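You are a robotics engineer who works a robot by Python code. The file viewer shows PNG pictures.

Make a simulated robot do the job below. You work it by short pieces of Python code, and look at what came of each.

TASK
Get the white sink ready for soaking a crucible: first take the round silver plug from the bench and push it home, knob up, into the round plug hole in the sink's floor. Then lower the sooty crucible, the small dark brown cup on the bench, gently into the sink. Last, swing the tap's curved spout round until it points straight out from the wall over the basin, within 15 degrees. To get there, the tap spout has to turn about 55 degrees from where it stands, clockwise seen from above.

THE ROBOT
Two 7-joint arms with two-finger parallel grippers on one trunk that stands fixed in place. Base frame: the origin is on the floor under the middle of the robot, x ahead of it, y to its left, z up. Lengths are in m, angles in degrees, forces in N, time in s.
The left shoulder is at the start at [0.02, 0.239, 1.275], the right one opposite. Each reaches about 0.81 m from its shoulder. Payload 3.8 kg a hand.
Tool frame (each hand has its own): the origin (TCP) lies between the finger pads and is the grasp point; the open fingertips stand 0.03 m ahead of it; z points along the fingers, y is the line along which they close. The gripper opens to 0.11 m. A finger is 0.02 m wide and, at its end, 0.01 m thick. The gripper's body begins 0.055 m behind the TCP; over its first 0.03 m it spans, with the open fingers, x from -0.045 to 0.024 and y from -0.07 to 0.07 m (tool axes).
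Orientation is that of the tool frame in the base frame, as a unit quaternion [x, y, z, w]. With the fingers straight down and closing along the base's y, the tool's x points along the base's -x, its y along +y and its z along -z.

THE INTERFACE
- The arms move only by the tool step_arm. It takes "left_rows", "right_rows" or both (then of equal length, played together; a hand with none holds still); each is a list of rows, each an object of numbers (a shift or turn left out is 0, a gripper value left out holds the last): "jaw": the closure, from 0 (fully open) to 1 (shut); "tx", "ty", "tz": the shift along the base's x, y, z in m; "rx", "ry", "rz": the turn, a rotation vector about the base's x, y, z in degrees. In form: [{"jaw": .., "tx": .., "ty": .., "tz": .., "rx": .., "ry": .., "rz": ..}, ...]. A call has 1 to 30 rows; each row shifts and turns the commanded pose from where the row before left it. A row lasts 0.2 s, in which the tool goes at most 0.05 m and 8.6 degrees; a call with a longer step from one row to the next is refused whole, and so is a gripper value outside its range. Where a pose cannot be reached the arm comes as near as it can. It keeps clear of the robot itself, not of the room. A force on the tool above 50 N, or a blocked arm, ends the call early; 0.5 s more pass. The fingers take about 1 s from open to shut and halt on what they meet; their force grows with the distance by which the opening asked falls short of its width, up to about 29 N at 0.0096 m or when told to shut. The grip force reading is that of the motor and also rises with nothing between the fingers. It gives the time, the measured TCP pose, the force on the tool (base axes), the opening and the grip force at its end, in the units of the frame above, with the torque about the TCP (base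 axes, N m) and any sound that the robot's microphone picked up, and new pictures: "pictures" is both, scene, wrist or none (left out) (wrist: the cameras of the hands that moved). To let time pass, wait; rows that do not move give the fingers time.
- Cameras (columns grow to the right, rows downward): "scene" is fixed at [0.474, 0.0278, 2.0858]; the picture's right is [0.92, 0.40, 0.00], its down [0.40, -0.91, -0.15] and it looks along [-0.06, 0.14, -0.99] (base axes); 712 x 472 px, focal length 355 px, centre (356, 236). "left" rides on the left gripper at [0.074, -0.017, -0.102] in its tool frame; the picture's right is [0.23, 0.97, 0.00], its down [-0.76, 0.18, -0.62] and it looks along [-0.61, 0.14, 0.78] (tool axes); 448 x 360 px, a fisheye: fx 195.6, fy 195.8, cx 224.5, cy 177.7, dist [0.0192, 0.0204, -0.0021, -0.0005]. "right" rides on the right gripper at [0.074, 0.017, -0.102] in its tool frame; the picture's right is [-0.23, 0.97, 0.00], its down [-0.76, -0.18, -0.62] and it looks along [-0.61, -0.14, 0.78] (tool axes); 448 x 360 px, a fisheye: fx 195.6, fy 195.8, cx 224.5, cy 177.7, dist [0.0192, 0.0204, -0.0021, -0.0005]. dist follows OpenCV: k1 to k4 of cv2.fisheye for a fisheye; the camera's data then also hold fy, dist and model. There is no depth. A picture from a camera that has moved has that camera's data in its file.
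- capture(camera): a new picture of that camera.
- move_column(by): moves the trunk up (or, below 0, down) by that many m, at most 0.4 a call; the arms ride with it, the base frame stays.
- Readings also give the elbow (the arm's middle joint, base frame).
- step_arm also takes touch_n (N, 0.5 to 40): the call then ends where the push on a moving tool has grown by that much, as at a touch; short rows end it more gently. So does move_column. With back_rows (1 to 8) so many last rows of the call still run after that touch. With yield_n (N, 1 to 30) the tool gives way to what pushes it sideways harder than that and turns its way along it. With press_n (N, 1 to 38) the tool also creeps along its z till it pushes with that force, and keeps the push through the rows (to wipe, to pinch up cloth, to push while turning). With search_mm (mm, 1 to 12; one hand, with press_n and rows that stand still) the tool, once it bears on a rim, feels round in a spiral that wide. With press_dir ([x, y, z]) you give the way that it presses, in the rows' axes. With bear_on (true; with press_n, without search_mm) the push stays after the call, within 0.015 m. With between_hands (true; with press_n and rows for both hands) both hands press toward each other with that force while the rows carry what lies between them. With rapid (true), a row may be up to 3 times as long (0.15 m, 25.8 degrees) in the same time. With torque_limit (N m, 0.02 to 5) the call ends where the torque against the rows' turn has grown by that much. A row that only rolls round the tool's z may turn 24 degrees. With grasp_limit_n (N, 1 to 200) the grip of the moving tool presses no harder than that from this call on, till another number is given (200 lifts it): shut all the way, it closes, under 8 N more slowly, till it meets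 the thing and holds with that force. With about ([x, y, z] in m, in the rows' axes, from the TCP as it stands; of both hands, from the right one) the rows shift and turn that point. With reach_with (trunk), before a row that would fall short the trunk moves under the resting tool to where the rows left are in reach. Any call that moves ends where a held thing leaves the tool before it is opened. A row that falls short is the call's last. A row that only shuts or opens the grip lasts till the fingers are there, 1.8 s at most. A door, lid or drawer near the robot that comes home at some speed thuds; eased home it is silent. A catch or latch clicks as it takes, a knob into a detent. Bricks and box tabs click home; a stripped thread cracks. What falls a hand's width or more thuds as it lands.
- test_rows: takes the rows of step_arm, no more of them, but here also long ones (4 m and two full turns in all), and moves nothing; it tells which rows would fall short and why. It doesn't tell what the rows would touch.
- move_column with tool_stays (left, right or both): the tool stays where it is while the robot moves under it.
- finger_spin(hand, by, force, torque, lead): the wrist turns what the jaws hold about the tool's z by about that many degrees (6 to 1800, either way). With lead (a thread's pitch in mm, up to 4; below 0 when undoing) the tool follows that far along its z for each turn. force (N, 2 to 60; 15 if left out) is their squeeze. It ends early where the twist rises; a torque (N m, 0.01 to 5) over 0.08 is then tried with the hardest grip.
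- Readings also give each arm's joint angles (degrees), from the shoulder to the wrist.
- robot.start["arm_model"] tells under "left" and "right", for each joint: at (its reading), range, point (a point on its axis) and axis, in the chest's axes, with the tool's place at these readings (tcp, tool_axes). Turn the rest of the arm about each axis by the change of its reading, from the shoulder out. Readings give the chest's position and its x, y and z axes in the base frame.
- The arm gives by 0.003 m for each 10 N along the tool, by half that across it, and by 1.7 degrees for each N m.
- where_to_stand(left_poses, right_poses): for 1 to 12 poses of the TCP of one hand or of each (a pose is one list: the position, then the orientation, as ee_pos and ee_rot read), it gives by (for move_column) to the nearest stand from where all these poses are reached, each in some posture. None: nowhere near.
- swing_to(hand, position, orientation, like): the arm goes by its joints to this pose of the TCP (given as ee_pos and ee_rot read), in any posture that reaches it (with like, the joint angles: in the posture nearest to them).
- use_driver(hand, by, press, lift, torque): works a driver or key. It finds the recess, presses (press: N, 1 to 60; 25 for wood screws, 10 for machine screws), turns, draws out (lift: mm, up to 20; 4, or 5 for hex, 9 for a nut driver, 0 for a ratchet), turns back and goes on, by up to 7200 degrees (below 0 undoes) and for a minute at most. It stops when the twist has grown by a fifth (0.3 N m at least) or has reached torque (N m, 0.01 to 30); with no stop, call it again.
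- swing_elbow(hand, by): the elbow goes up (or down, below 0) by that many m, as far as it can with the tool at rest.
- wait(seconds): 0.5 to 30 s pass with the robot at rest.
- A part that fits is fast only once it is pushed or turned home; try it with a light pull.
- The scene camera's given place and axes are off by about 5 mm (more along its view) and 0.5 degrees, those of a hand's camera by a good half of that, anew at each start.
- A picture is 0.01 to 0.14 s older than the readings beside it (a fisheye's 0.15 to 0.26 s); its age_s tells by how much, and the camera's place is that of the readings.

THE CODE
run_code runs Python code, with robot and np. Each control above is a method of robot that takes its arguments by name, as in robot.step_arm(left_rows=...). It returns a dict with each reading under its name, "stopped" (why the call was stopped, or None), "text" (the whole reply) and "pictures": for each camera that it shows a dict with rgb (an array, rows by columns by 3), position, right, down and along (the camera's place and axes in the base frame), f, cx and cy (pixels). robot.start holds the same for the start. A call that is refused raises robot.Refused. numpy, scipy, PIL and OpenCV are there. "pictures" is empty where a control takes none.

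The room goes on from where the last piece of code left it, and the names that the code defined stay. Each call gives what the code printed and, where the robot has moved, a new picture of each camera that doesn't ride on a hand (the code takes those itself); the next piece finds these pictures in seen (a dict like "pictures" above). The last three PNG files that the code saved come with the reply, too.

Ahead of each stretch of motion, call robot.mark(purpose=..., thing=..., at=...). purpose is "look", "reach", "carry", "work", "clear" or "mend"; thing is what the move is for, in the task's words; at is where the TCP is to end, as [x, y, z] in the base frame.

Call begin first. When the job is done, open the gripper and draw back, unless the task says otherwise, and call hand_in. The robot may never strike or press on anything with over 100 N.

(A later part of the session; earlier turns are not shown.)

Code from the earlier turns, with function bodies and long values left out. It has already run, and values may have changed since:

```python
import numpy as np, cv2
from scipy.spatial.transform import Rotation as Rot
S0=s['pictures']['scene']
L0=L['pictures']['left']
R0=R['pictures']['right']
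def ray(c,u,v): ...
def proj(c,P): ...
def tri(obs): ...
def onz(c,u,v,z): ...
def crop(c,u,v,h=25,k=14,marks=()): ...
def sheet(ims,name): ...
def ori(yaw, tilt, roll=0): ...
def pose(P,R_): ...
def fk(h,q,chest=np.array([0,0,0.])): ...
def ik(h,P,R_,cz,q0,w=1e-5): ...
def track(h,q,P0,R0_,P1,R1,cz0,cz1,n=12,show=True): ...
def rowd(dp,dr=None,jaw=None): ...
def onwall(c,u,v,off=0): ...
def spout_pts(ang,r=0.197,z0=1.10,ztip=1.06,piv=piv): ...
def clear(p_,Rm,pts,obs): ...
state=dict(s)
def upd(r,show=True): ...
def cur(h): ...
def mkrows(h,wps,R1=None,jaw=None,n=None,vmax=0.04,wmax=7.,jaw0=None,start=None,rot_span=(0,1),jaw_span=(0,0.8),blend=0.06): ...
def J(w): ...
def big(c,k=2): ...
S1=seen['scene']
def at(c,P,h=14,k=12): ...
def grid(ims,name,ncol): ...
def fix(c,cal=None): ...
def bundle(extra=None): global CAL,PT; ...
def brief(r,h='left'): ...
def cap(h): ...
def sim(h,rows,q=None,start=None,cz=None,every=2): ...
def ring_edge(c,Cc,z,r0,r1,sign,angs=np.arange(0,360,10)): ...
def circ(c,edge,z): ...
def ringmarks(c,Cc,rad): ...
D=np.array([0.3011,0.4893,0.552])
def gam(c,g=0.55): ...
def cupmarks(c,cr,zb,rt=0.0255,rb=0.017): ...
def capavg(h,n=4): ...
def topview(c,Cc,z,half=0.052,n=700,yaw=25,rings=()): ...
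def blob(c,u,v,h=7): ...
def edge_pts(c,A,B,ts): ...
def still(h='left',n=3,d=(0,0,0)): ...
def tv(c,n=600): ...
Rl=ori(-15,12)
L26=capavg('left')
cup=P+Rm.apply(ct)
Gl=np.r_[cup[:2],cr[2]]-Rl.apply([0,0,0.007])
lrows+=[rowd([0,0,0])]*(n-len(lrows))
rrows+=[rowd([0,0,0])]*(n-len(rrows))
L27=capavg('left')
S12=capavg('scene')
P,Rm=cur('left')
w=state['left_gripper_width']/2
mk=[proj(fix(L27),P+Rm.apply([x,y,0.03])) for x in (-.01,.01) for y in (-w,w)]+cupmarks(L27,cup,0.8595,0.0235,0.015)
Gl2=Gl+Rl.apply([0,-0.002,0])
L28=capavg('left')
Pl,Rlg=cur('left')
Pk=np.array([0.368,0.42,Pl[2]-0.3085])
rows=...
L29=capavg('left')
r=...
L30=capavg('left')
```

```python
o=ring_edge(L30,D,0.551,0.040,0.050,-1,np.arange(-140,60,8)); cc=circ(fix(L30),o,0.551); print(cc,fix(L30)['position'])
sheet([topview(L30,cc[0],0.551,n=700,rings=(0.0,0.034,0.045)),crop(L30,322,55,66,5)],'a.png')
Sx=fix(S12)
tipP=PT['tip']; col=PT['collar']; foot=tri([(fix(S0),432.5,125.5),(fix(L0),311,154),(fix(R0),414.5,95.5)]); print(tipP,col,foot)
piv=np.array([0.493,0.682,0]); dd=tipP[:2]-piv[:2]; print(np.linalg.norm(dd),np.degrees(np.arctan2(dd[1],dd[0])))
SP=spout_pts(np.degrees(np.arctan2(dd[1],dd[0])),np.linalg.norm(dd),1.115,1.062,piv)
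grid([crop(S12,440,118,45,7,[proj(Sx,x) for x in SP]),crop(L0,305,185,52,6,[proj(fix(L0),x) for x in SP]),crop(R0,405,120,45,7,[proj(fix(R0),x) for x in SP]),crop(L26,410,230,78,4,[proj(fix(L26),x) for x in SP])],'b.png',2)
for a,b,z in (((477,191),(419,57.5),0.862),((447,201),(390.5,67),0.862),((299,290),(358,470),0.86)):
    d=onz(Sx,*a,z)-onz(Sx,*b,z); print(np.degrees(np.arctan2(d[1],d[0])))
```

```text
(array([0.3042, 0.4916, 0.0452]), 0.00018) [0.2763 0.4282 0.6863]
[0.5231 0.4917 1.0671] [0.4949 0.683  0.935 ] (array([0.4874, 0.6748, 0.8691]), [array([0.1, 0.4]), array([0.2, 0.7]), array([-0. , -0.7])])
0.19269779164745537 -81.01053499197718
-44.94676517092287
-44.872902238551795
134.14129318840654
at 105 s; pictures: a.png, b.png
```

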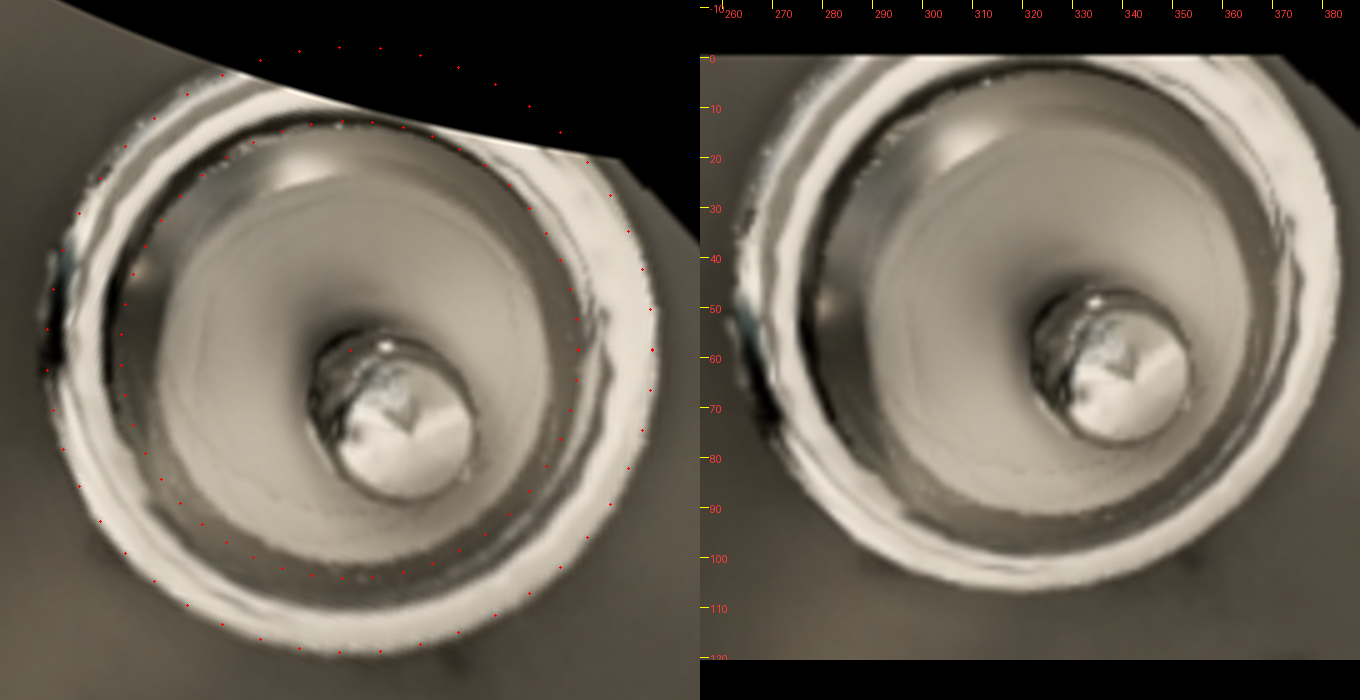

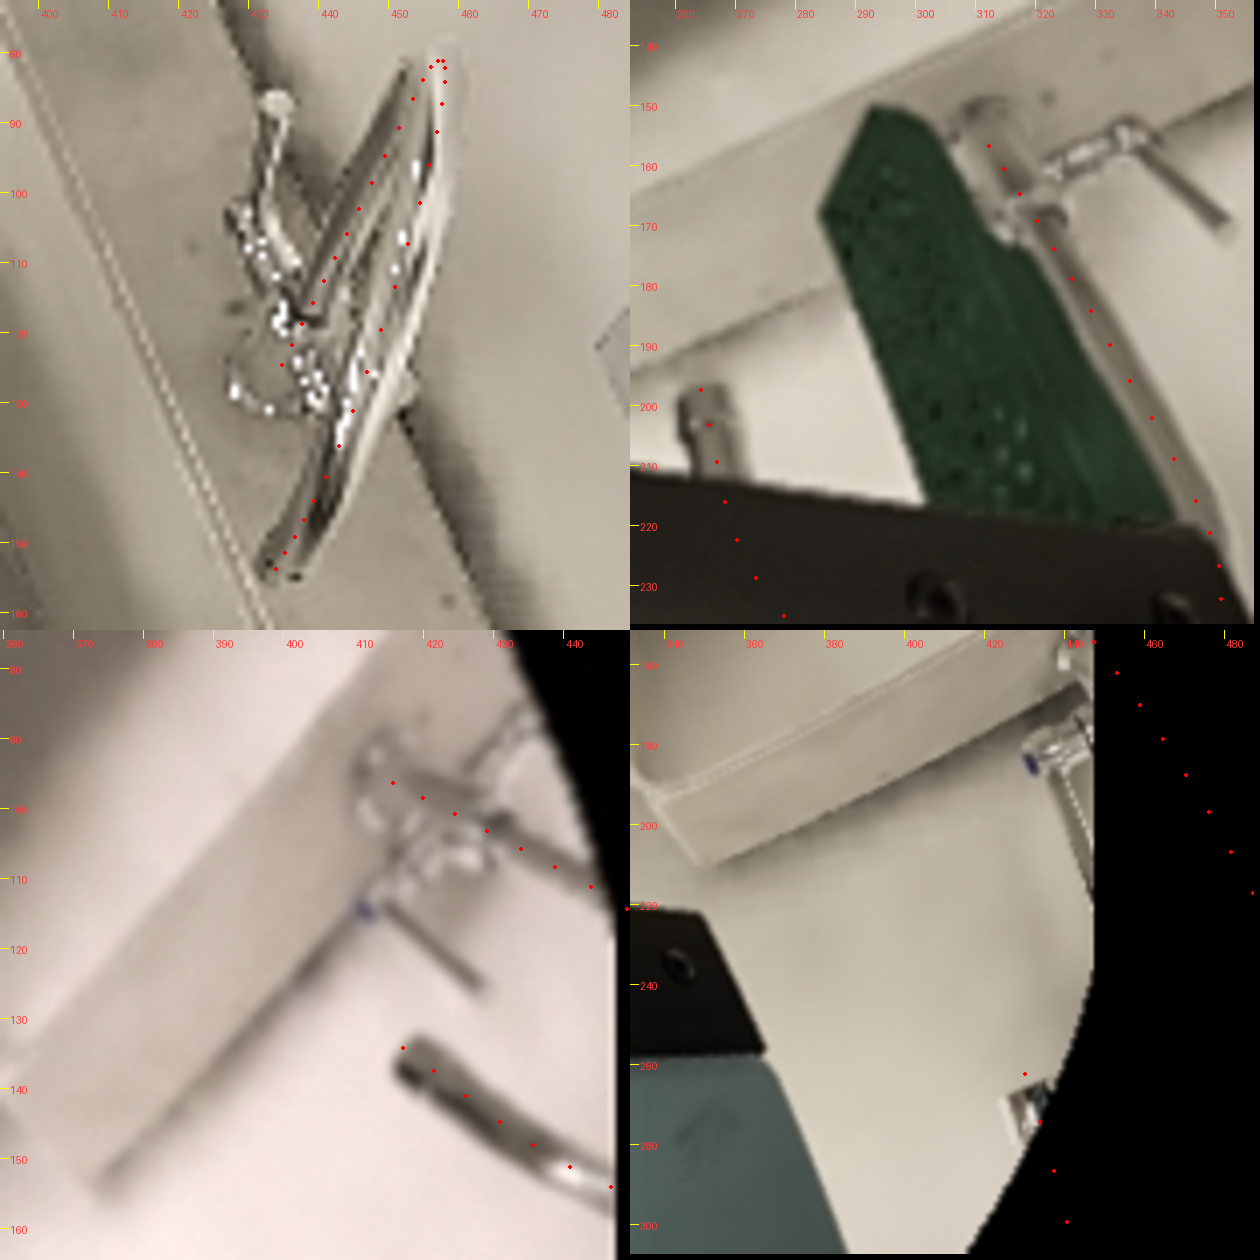

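```python
piv=np.array([0.491,0.679,0]); gp=np.array([0.5231,0.4917,1.092])
Rt=ori(58,65); zt=Rt.as_matrix()[:,2]; Gt=gp-0.008*zt; Pt=Gt-0.075*zt
P,Rm=cur('left')
rows=mkrows('left',[P+[-0.008,0,0.10],[0.375,0.40,0.93],[0.44,0.385,1.09],Pt],Rt,vmax=0.045,rot_span=(0.2,0.97),jaw=J(0.06),jaw0=J(0.072),jaw_span=(0.3,0.9),blend=0.08)
print(len(rows)); q,st=sim('left',rows,every=1); print(robot.test_rows(left_rows=rows)['text'])
def arc_rows(P0,piv,ang,n):
    v=np.ones(n); v[:3]=[.25,.5,.75]; v[-3:]=[.75,.5,.25]; a=np.r_[0,np.cumsum(v)]/v.sum()*ang
    c=np.r_[piv[:2],P0[2]]; Q=np.array([c+Rot.from_euler('z',x,degrees=True).apply(P0-c) for x in a])
    return [rowd(d,[0,0,da]) for d,da in zip(np.diff(Q,axis=0),np.diff(a))]
ar=[rowd(Gt-Pt)]+arc_rows(Gt,piv,-55,11)
sim('left',ar,q,st); print(robot.test_rows(left_rows=(rows+ar)[:30])['text'],len(rows+ar))
```

```text
20
0 [0.368 0.418 0.607] [ 45.  66. -91.  90.  62. -38.  22.] 0.0 elb [0.13 0.52 1.  ] rim 0.11 tap 0.246
1 [0.366 0.418 0.623] [ 47.  69. -90.  94.  62. -40.  22.] 0.0 elb [0.13 0.53 1.  ] rim 0.108 tap 0.241
2 [0.364 0.417 0.649] [ 48.  72. -90.  98.  63. -43.  22.] 0.0 elb [0.12 0.54 1.02] rim 0.108 tap 0.228
3 [0.363 0.417 0.682] [ 51.  75. -88. 104.  64. -46.  22.] 0.0 elb [0.11 0.54 1.04] rim 0.114 tap 0.214
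4 [0.363 0.416 0.716] [ 53.  78. -87. 109.  65. -50.  23.] 0.0 elb [0.1  0.55 1.05] rim 0.111 tap 0.199
5 [0.364 0.414 0.749] [ 54.  82. -85. 115.  59. -53.  34.] 0.0 elb [0.08 0.55 1.06] rim 0.112 tap 0.195
6 [0.366 0.411 0.782] [ 56.  84. -83. 122.  54. -57.  44.] 0.0 elb [0.07 0.56 1.07] rim 0.104 tap 0.187
7 [0.368 0.409 0.816] [ 58.  86. -81. 127.  51. -62.  52.] 0.0 elb [0.07 0.56 1.08] rim 0.097 tap 0.171
8 [0.37  0.406 0.849] [ 60.  87. -79. 131.  48. -68.  60.] 0.0 elb [0.06 0.56 1.09] rim 0.097 tap 0.16
9 [0.373 0.404 0.882] [ 63.  87. -76. 135.  46. -75.  66.] 0.0 elb [0.06 0.56 1.09] rim 0.086 tap 0.155
10 [0.378 0.401 0.915] [ 66.  85. -74. 137.  45. -82.  72.] 0.0 elb [0.07 0.56 1.09] rim 0.081 tap 0.153
11 [0.386 0.398 0.948] [ 69.  82. -71. 138.  45. -91.  76.] 0.0 elb [0.09 0.55 1.09] rim 0.087 tap 0.155
12 [0.396 0.395 0.98 ] [ 72.  78. -69. 138.  44. -99.  80.] 0.0 elb [0.11 0.55 1.09] rim 0.101 tap 0.148
13 [0.408 0.392 1.011] [  76.   73.  -68.  136.   43. -107.   83.] 0.0 elb [0.14 0.54 1.09] rim 0.121 tap 0.129
14 [0.421 0.39  1.042] [  79.   68.  -67.  133.   40. -114.   85.] 0.0 elb [0.16 0.53 1.09] rim 0.147 tap 0.115
15 [0.436 0.391 1.072] [ 100.   66.  -87.  129.   43. -114.   92.] 0.0 elb [0.18 0.52 1.13] rim 0.176 tap 0.104
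16 [0.453 0.399 1.099] [ 110.   62.  -97.  123.   44. -114.   96.] 0.0 elb [0.19 0.51 1.16] rim 0.188 tap 0.089
17 [0.468 0.413 1.114] [ 112.   60.  -99.  119.   41. -114.   97.] 0.0 elb [0.19 0.5  1.17] rim 0.193 tap 0.071
18 [0.478 0.423 1.123] [ 112.   60.  -99.  115.   40. -113.   96.] 0.0 elb [0.19 0.5  1.17] rim 0.198 tap 0.061
19 [0.483 0.428 1.127] [ 113.   60.  -99.  114.   39. -112.   95.] 0.0 elb [0.19 0.5  1.17] rim 0.202 tap 0.057
every row is in reach
0 [0.519 0.486 1.095] [ 109.   63. -102.  105.   35.  -99.   91.] 0.0 elb [0.18 0.51 1.16] rim 0.177 tap 0.035
2 [0.502 0.484 1.095] [ 110.   68. -102.  111.   34.  -97.   89.] 0.0 elb [0.16 0.53 1.15] rim 0.187 tap 0.022
4 [0.461 0.486 1.095] [ 112.   81. -100.  124.   35.  -88.   80.] 0.0 elb [0.1  0.55 1.13] rim 0.209 tap 0.015
6 [0.416 0.499 1.095] [115.  97. -98. 131.  41. -72.  64.] 0.0 elb [0.01 0.56 1.1 ] rim 0.17 tap 0.049
8 [0.375 0.522 1.095] [116. 112. -94. 130.  59. -57.  38.] 0.0 elb [-0.06  0.55  1.06] rim 0.136 tap 0.093
10 [0.353 0.541 1.095] [117. 118. -92. 126.  77. -52.  16.] 0.0 elb [-0.09  0.54  1.05] rim 0.123 tap 0.122
11 [0.349 0.545 1.095] [117. 118. -92. 124.  81. -52.  11.] 0.0 elb [-0.09  0.54  1.05] rim 0.121 tap 0.124
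every row is in reach 32
at 105 s; pictures: scene
```

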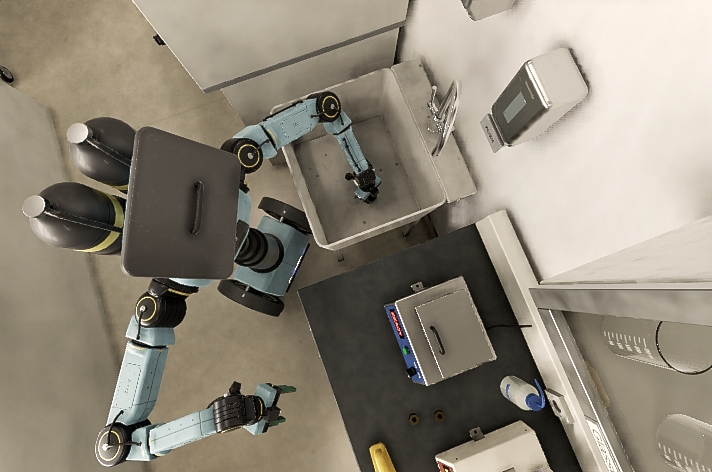

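```python
Rt=ori(46,72); zt=Rt.as_matrix()[:,2]; Gt=gp-0.008*zt; Pt=Gt-0.07*zt
rows=mkrows('left',[P+[-0.008,0,0.10],[0.385,0.41,0.93],[0.435,0.40,1.09],Pt],Rt,vmax=0.045,wmax=7.5,rot_span=(0.18,0.97),jaw=J(0.06),jaw0=J(0.072),jaw_span=(0.3,0.9),blend=0.08)
print(len(rows)); q,st=sim('left',rows,every=2); print(robot.test_rows(left_rows=rows)['text'])
Re=Rot.from_euler('z',-55,degrees=True)*Rt; ze=Re.as_matrix()[:,2]
ar=[rowd(Gt-Pt)]+arc_rows(Gt,piv,-55,10)+[rowd(-0.06*ze),rowd([-0.02,-0.1,0])]
sim('left',ar,q,st,every=1); print(robot.test_rows(left_rows=(rows+ar)[:30])['text'],len(rows+ar))
```

```text
18
0 [0.368 0.418 0.608] [ 46.  66. -91.  91.  62. -38.  22.] 0.0 elb [0.13 0.52 1.  ] rim 0.11 tap 0.246
2 [0.364 0.417 0.653] [ 49.  72. -89.  99.  63. -43.  22.] 0.0 elb [0.12 0.54 1.02] rim 0.109 tap 0.226
4 [0.365 0.416 0.727] [ 52.  80. -86. 112.  59. -50.  31.] 0.0 elb [0.09 0.55 1.06] rim 0.113 tap 0.203
6 [0.371 0.414 0.8  ] [ 55.  87. -81. 125.  48. -56.  50.] 0.0 elb [0.06 0.56 1.08] rim 0.103 tap 0.178
8 [0.379 0.412 0.874] [ 60.  89. -77. 134.  41. -66.  65.] 0.0 elb [0.05 0.56 1.09] rim 0.088 tap 0.156
10 [0.393 0.409 0.946] [ 65.  87. -71. 139.  37. -80.  74.] 0.0 elb [0.06 0.56 1.1 ] rim 0.089 tap 0.155
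12 [0.412 0.405 1.017] [ 71.  80. -67. 139.  34. -96.  80.] 0.0 elb [0.1  0.55 1.09] rim 0.131 tap 0.113
14 [0.439 0.408 1.085] [  78.   71.  -65.  134.   27. -108.   81.] 0.0 elb [0.15 0.53 1.09] rim 0.185 tap 0.087
16 [0.466 0.432 1.112] [  80.   69.  -65.  126.   21. -107.   80.] 0.0 elb [0.16 0.53 1.09] rim 0.191 tap 0.062
17 [0.472 0.438 1.116] [  80.   69.  -65.  125.   21. -106.   79.] 0.0 elb [0.16 0.53 1.09] rim 0.195 tap 0.056
every row is in reach
0 [0.518 0.486 1.094] [ 78.  69. -66. 113.  18. -93.  77.] 0.0 elb [0.16 0.53 1.09] rim 0.176 tap 0.036
1 [0.511 0.485 1.094] [ 77.  71. -66. 115.  20. -91.  77.] 0.0 elb [0.15 0.54 1.09] rim 0.18 tap 0.031
2 [0.498 0.484 1.094] [ 77.  76. -66. 119.  22. -87.  77.] 0.0 elb [0.13 0.54 1.09] rim 0.19 tap 0.024
3 [0.478 0.485 1.094] [ 76.  83. -65. 124.  25. -80.  76.] 0.0 elb [0.09 0.56 1.1 ] rim 0.186 tap 0.021
4 [0.451 0.488 1.094] [ 76.  92. -66. 129.  29. -67.  74.] 0.0 elb [0.04 0.56 1.11] rim 0.188 tap 0.031
5 [0.426 0.496 1.094] [ 76. 102. -68. 131.  35. -52.  69.] 0.0 elb [-0.02  0.56  1.13] rim 0.199 tap 0.051
6 [0.401 0.506 1.094] [ 74. 111. -68. 131.  43. -36.  61.] 0.0 elb [-0.07  0.55  1.14] rim 0.211 tap 0.075
7 [0.379 0.52  1.094] [ 62. 121. -64. 127.  56. -16.  48.] 0.0 elb [-0.1   0.53  1.18] rim 0.211 tap 0.101
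8 [0.363 0.533 1.094] [ 43. 130. -59. 123.  54.   6.  55.] 0.0 elb [-0.1   0.5   1.25] rim 0.211 tap 0.115
9 [0.353 0.542 1.094] [ 37. 133. -60. 120.  50.  18.  58.] 0.0 elb [-0.09  0.49  1.28] rim 0.211 tap 0.115
10 [0.348 0.546 1.094] [ 35. 134. -61. 118.  48.  23.  59.] 0.0 elb [-0.09  0.49  1.28] rim 0.208 tap 0.115
11 [0.292 0.555 1.113] [ 37. 144. -68. 120.  46.  33.  62.] 0.0 elb [-0.12  0.45  1.31] rim 0.196 tap 0.161
12 [0.272 0.455 1.113] [ 61. 146. -67. 141.   1.  12. 105.] 0.0 elb [-0.2   0.44  1.24] rim 0.213 tap 0.198
every row is in reach 31
at 105 s; pictures: scene
```

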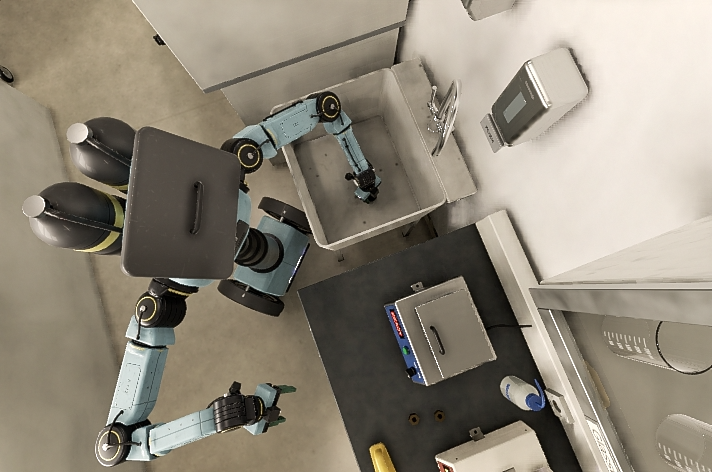

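```python
robot.mark(purpose='clear',thing='sooty crucible',at=[float(x) for x in P+[-0.008,0,0.10]])
r=brief(robot.step_arm(left_rows=[{'jaw':J(0.072)}]))
L31=cap('left')
Gt=gp-0.003*zt
robot.mark(purpose='reach',thing="tap's curved spout",at=[float(x) for x in Gt])
r=brief(robot.step_arm(left_rows=rows))
L32=capavg('left'); S13=capavg('scene')
SP=spout_pts(-80.3,0.19,1.115,1.064,piv)
crop(L32,224,180,180,2,[proj(fix(L32),x) for x in SP]).save('left.png')
sheet([crop(gam(L31,0.7),226,150,60,5),crop(S13,372,185,30,10)],'a.png')
```

```text
t 105.4 stop None pos [0.3685, 0.4175, 0.5983] rot [0.131, 0.986, -0.014, 0.103] F [0.3, -0.1, -0.3] T [-0.03, -0.02, 0.01] w 0.0717 g 0.1 q [45.0, 65.2, -91.1, 88.7, 62.1, -37.1, 21.3] elb [0.1355, 0.5187, 0.9895] cz 1.1052
t 109.5 stop None pos [0.4732, 0.4381, 1.1172] rot [-0.315, 0.743, 0.23, 0.543] F [0.3, -0.1, -0.2] T [0.01, 0.01, -0.02] w 0.0596 g 0.0 q [78.9, 68.3, -63.1, 124.6, 20.5, -106.0, 78.0] elb [0.1632, 0.5262, 1.0875] cz 1.1052
at 109 s; pictures: scene, left.png, a.png
```

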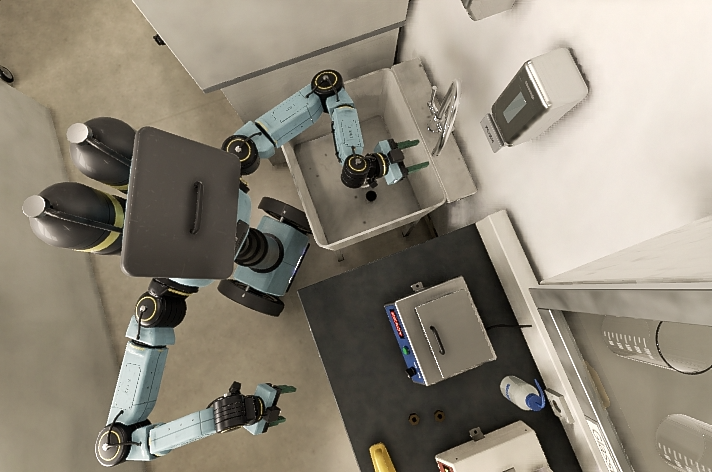

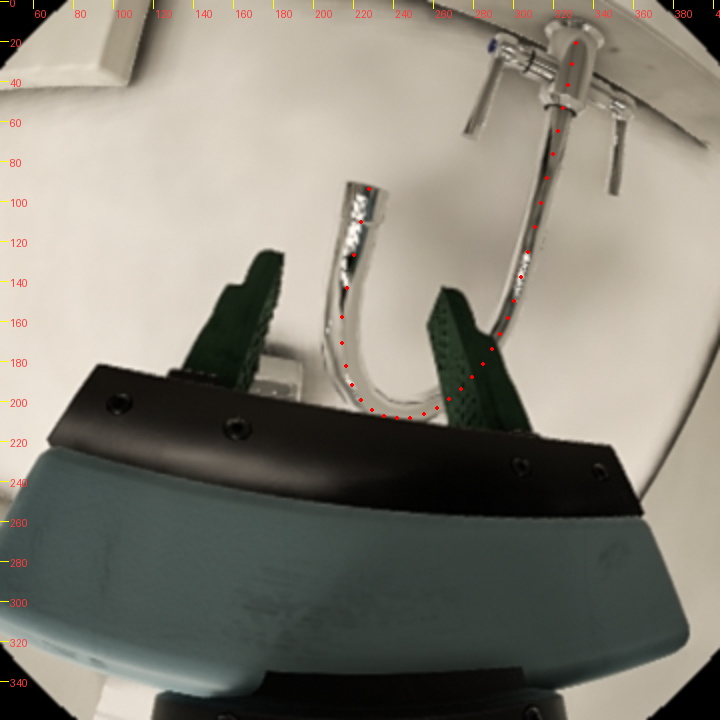

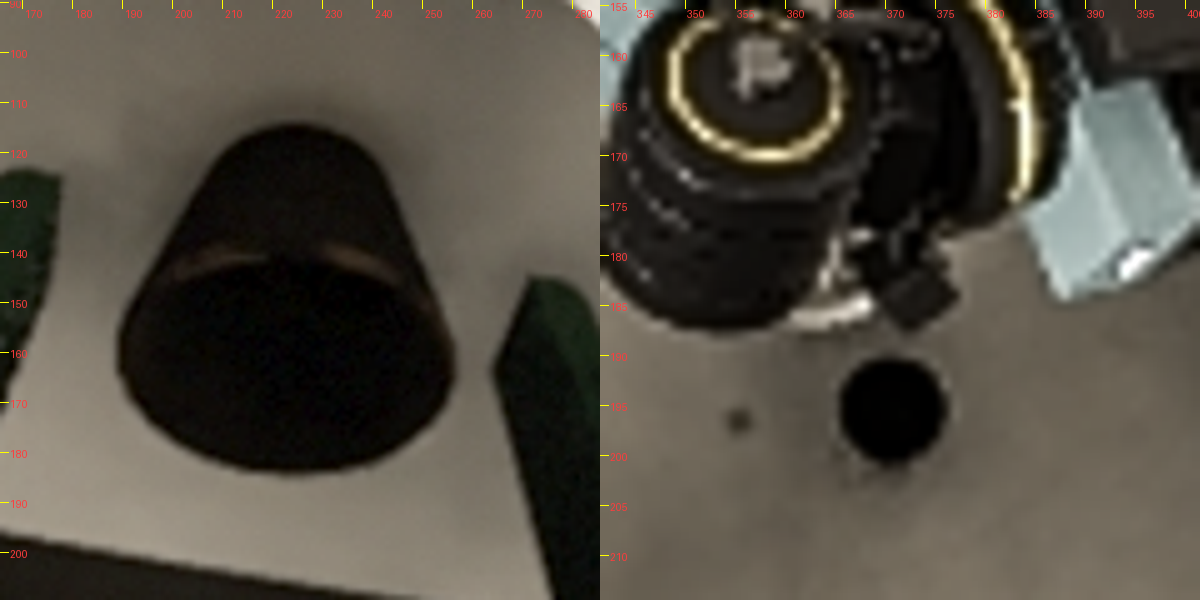

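```python
Gt=gp+[0,0,0.004]-0.003*zt+Rt.apply([0,-0.003,0])
r=brief(robot.step_arm(left_rows=mkrows('left',[Gt],Rt,vmax=0.024,jaw=J(0.045))+[{'jaw':1.0}],grasp_limit_n=10))
L33=capavg('left'); crop(L33,224,180,180,2).save('left.png')
P,Rm=cur('left'); tube=P+Rm.apply([0,0,0.003])
ar=arc_rows(tube,piv,-55,12)
for w in ar: w['rz']*=35/55
sim('left',ar); print(robot.test_rows(left_rows=ar)['text'])
```

```text
t 112.9 stop None pos [0.5233, 0.4865, 1.0956] rot [-0.315, 0.747, 0.229, 0.539] F [1.0, -1.5, 0.2] T [-0.01, -0.03, 0.02] w 0.0231 g 8.4 q [76.6, 68.6, -65.0, 111.6, 18.2, -92.3, 76.6] elb [0.1643, 0.5281, 1.0889] cz 1.1066
0 [0.518 0.486 1.096] [ 76.  70. -65. 113.  19. -92.  76.] 0.0 elb [0.16 0.53 1.09] rim 0.178 tap 0.035
2 [0.493 0.483 1.096] [ 75.  76. -64. 120.  22. -88.  77.] 0.0 elb [0.12 0.55 1.09] rim 0.19 tap 0.022
4 [0.451 0.487 1.096] [ 74.  89. -64. 129.  27. -77.  76.] 0.0 elb [0.06 0.56 1.11] rim 0.188 tap 0.026
6 [0.412 0.499 1.096] [ 75. 102. -66. 134.  32. -61.  74.] 0.0 elb [-0.02  0.56  1.13] rim 0.201 tap 0.054
8 [0.376 0.52  1.096] [ 74. 115. -69. 134.  39. -41.  66.] 0.0 elb [-0.09  0.54  1.15] rim 0.216 tap 0.088
10 [0.356 0.536 1.096] [ 71. 122. -69. 132.  47. -27.  58.] 0.0 elb [-0.12  0.53  1.17] rim 0.216 tap 0.11
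11 [0.353 0.54  1.096] [ 69. 124. -69. 131.  49. -24.  56.] 0.0 elb [-0.12  0.52  1.17] rim 0.215 tap 0.115
every row is in reach
at 113 s; pictures: scene, left.png
```

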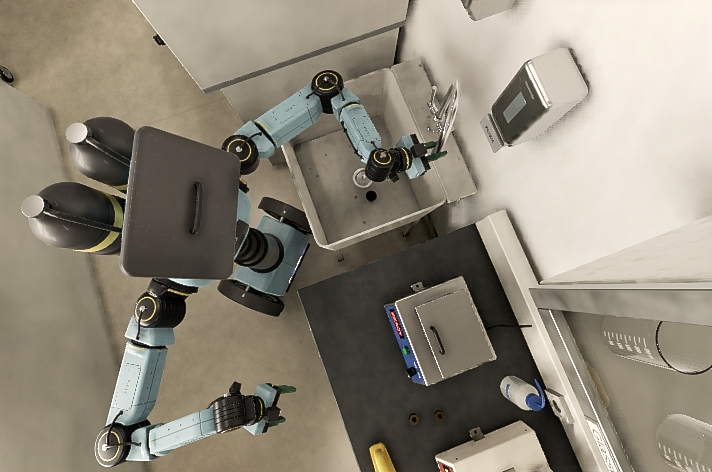

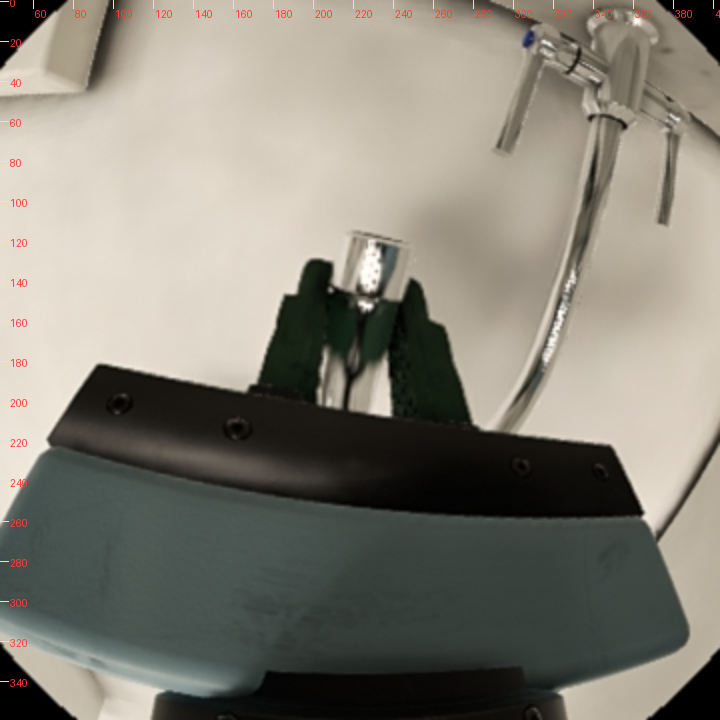

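```python
end=P+np.sum([[w['tx'],w['ty'],w['tz']] for w in ar],axis=0)
robot.mark(purpose='work',thing="tap's curved spout",at=[float(x) for x in end])
r=brief(robot.step_arm(left_rows=ar))
L34=capavg('left'); S14=capavg('scene')
P,Rm=cur('left'); tube=P+Rm.apply([0,0,0.003]); d=tube-piv; print(np.degrees(np.arctan2(d[1],d[0])),np.linalg.norm(d[:2]))
SP=spout_pts(-135,0.192,1.115,1.064,piv)
crop(L34,224,180,180,2,[proj(fix(L34),x) for x in SP]).save('left.png')
crop(S14,425,115,50,8,[proj(fix(S14),x) for x in SP]).save('a.png')
ze=Rm.as_matrix()[:,2]
fin=np.array([0.335,0.34,1.10])
wr=mkrows('left',[P-0.085*ze,[0.29,0.44,1.115],fin],ori(-15,45),vmax=0.04,rot_span=(0.15,1),blend=0.03)
sim('left',wr,every=1); print(robot.test_rows(left_rows=wr)['text'])
```

```text
t 115.7 stop None pos [0.3515, 0.542, 1.0948] rot [-0.079, 0.805, 0.057, 0.586] F [3.2, 0.4, 1.7] T [0.01, -0.01, 0.0] w 0.0229 g 8.4 q [70.3, 123.8, -69.1, 130.8, 48.7, -23.9, 56.1] elb [-0.1225, 0.5207, 1.1698] cz 1.1038
-135.05280969545265 0.19314390854508784
0 [0.342 0.54  1.098] [ 70. 126. -69. 132.  50. -23.  55.] 0.0 elb [-0.13  0.52  1.17] rim 0.22 tap 0.034
1 [0.324 0.537 1.104] [ 69. 130. -68. 134.  53. -21.  54.] 0.0 elb [-0.15  0.5   1.18] rim 0.229 tap 0.035
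2 [0.297 0.531 1.113] [ 57. 141. -63. 135.  60.  -9.  52.] 0.0 elb [-0.17  0.46  1.24] rim 0.226 tap 0.045
3 [0.277 0.503 1.119] [ 70. 140. -62. 138.  96. -24.  15.] 0.0 elb [-0.19  0.47  1.19] rim 0.237 tap 0.042
4 [0.285 0.465 1.117] [ 67. 138. -56. 141.  99. -29.  16.] 0.0 elb [-0.18  0.47  1.2 ] rim 0.234 tap 0.031
5 [0.296 0.428 1.113] [ 63. 134. -48. 142. 100. -33.  19.] 0.0 elb [-0.16  0.49  1.22] rim 0.233 tap 0.042
6 [0.311 0.393 1.108] [ 56. 129. -39. 143. 101. -37.  23.] 0.0 elb [-0.12  0.5   1.23] rim 0.234 tap 0.069
7 [0.323 0.366 1.104] [ 49. 124. -31. 142. 101. -41.  26.] 0.0 elb [-0.09  0.51  1.23] rim 0.235 tap 0.085
8 [0.331 0.349 1.101] [ 43. 121. -24. 141. 102. -44.  28.] 0.0 elb [-0.07  0.52  1.23] rim 0.227 tap 0.092
9 [0.335 0.34  1.1  ] [ 40. 119. -20. 141. 102. -45.  29.] 0.0 elb [-0.05  0.53  1.24] rim 0.223 tap 0.096
every row is in reach
at 116 s; pictures: scene, left.png, a.png
```

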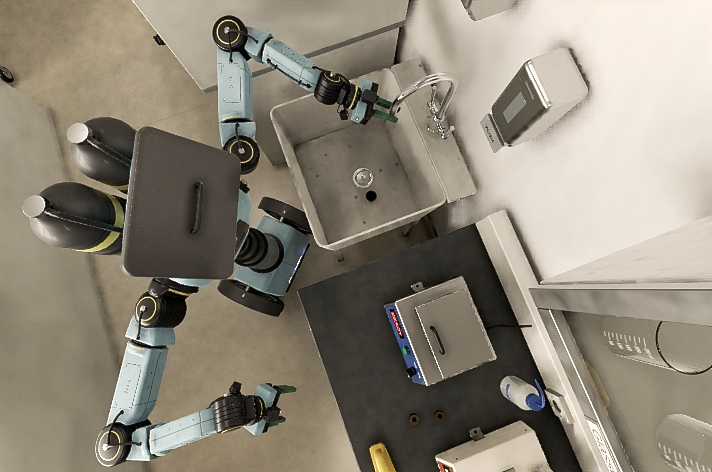

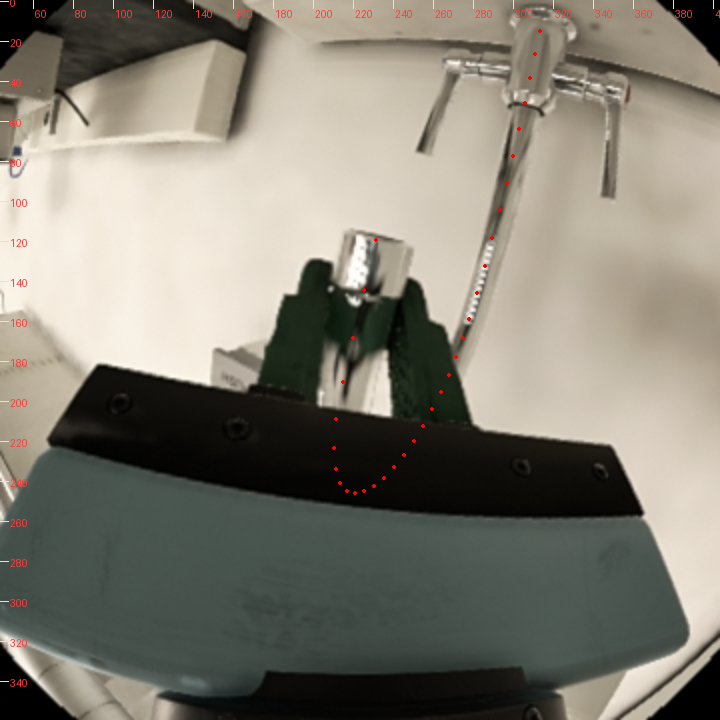

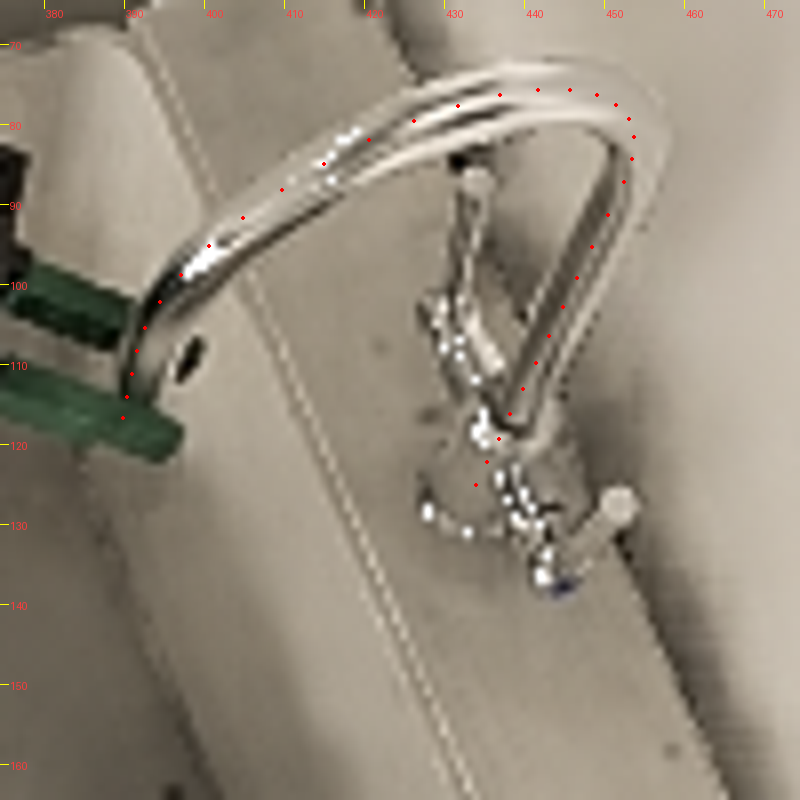

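```python
fin=np.array([0.225,0.51,1.04])
wr=mkrows('left',[P-0.075*ze+[0,0,-0.025],fin],ori(8,38),vmax=0.03,rot_span=(0.1,1),blend=0.03)
q,st=sim('left',wr,every=1); t_=robot.test_rows(left_rows=wr)['text']; print(t_)
if t_.startswith('every'):
    robot.mark(purpose='clear',thing="tap's curved spout",at=[float(x) for x in fin])
    r=brief(robot.step_arm(left_rows=[{'jaw':J(0.065)}]+wr))
S15=capavg('scene'); L35=capavg('left')
sheet([crop(S15,425,115,50,7,[proj(fix(S15),x) for x in SP]),crop(S15,366,185,22,16)],'a.png')
big(L35).save('left.png')
sheet([crop(S0,450,370,105,3),crop(S15,450,370,105,3)],'b.png')
```

```text
0 [0.345 0.541 1.095] [ 70. 125. -69. 132.  49. -23.  56.] 0.0 elb [-0.13  0.52  1.17] rim 0.216 tap 0.035
1 [0.333 0.538 1.094] [ 69. 128. -69. 133.  52. -22.  55.] 0.0 elb [-0.14  0.51  1.18] rim 0.219 tap 0.034
2 [0.315 0.535 1.094] [ 59. 134. -63. 134.  63. -17.  50.] 0.0 elb [-0.15  0.49  1.22] rim 0.224 tap 0.038
3 [0.291 0.53  1.091] [ 58. 139. -61. 135.  87. -21.  28.] 0.0 elb [-0.16  0.47  1.23] rim 0.223 tap 0.049
4 [0.27  0.524 1.08 ] [ 61. 141. -61. 135.  98. -28.  17.] 0.0 elb [-0.18  0.46  1.23] rim 0.218 tap 0.065
5 [0.251 0.518 1.065] [ 61. 142. -61. 136. 103. -34.  12.] 0.0 elb [-0.18  0.46  1.23] rim 0.211 tap 0.08
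6 [0.238 0.514 1.052] [ 61. 143. -62. 136. 106. -38.  10.] 0.0 elb [-0.18  0.46  1.23] rim 0.206 tap 0.094
7 [0.229 0.511 1.044] [ 60. 143. -62. 137. 107. -40.   9.] 0.0 elb [-0.18  0.45  1.24] rim 0.203 tap 0.104
8 [0.225 0.51  1.04 ] [ 60. 143. -62. 137. 108. -41.   8.] 0.0 elb [-0.18  0.45  1.24] rim 0.201 tap 0.109
every row is in reach
t 118.6 stop None pos [0.2252, 0.5104, 1.0402] rot [-0.065, 0.944, 0.024, 0.321] F [0.4, -1.0, -0.4] T [0.0, -0.01, -0.02] w 0.0646 g 0.1 q [64.1, 141.2, -62.7, 136.9, 104.9, -45.1, 9.9] elb [-0.1877, 0.4611, 1.2192] cz 1.1035
at 119 s; pictures: scene, a.png, left.png, b.png
```

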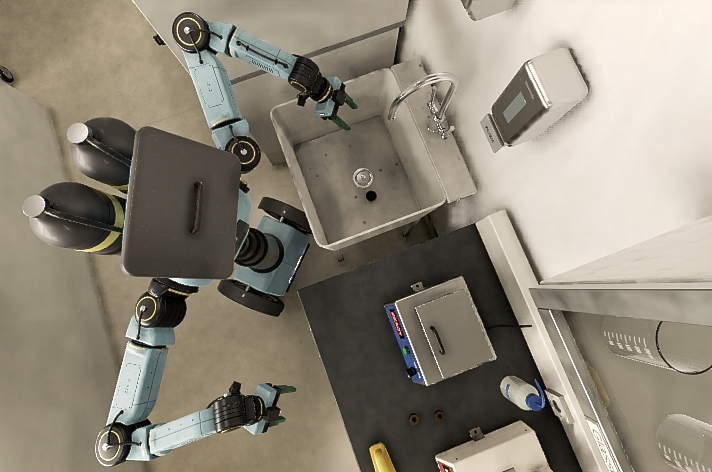

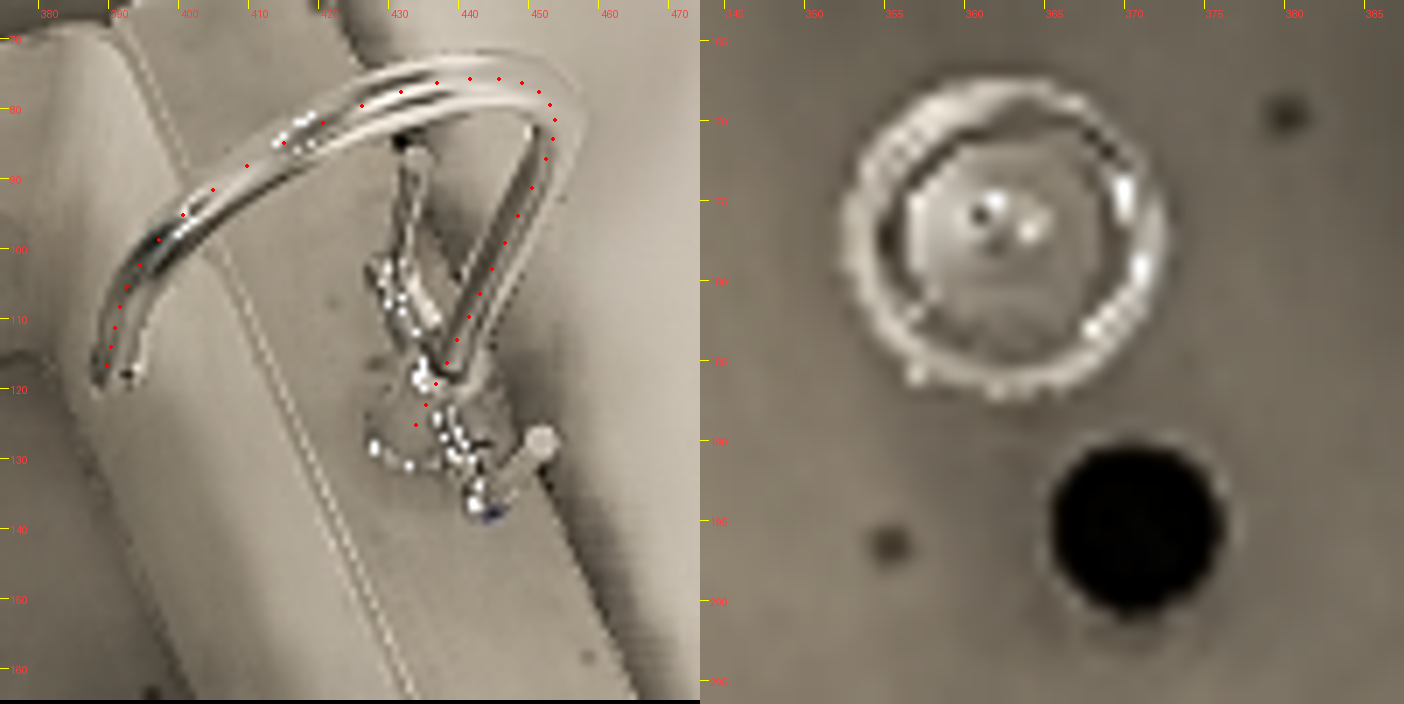

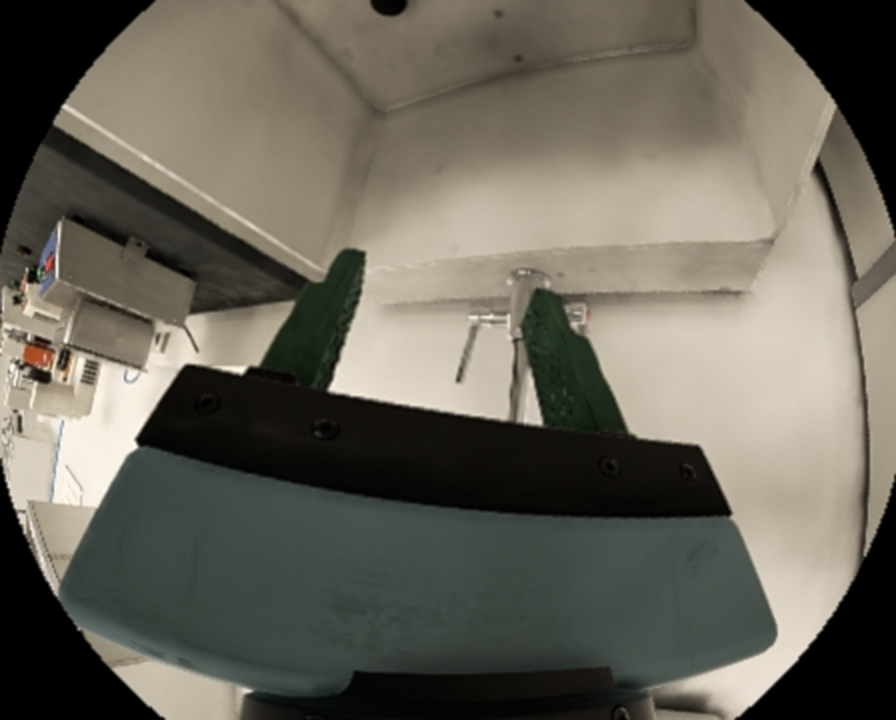

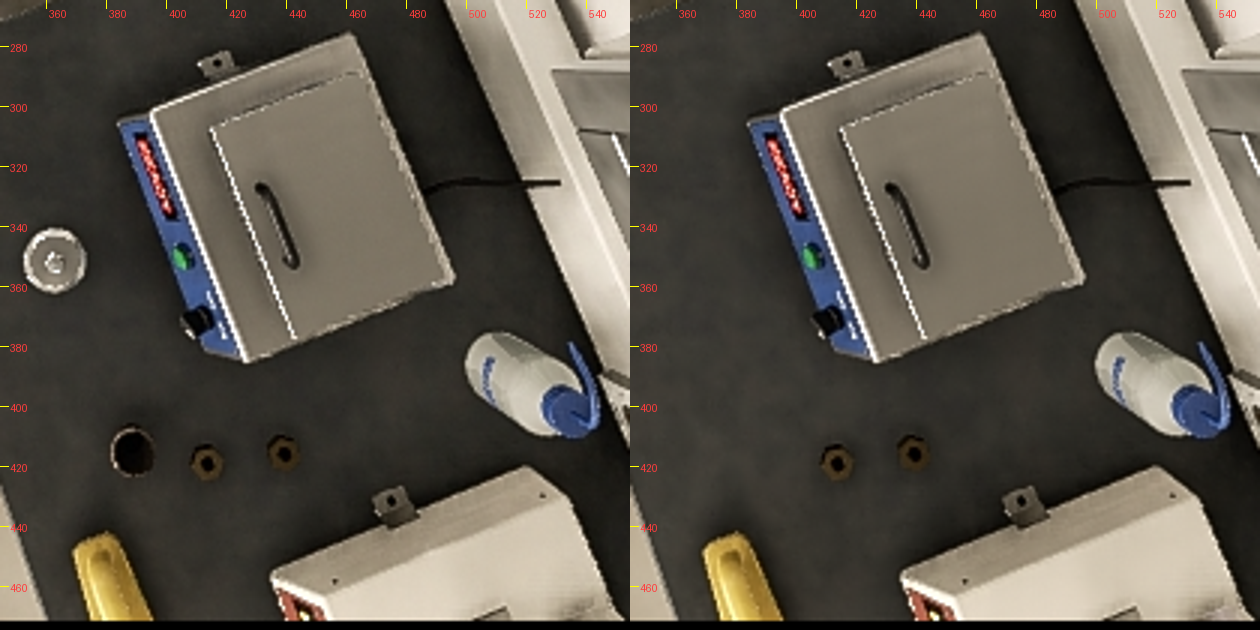

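Request:
hand_in()

```text
Handed in.
```

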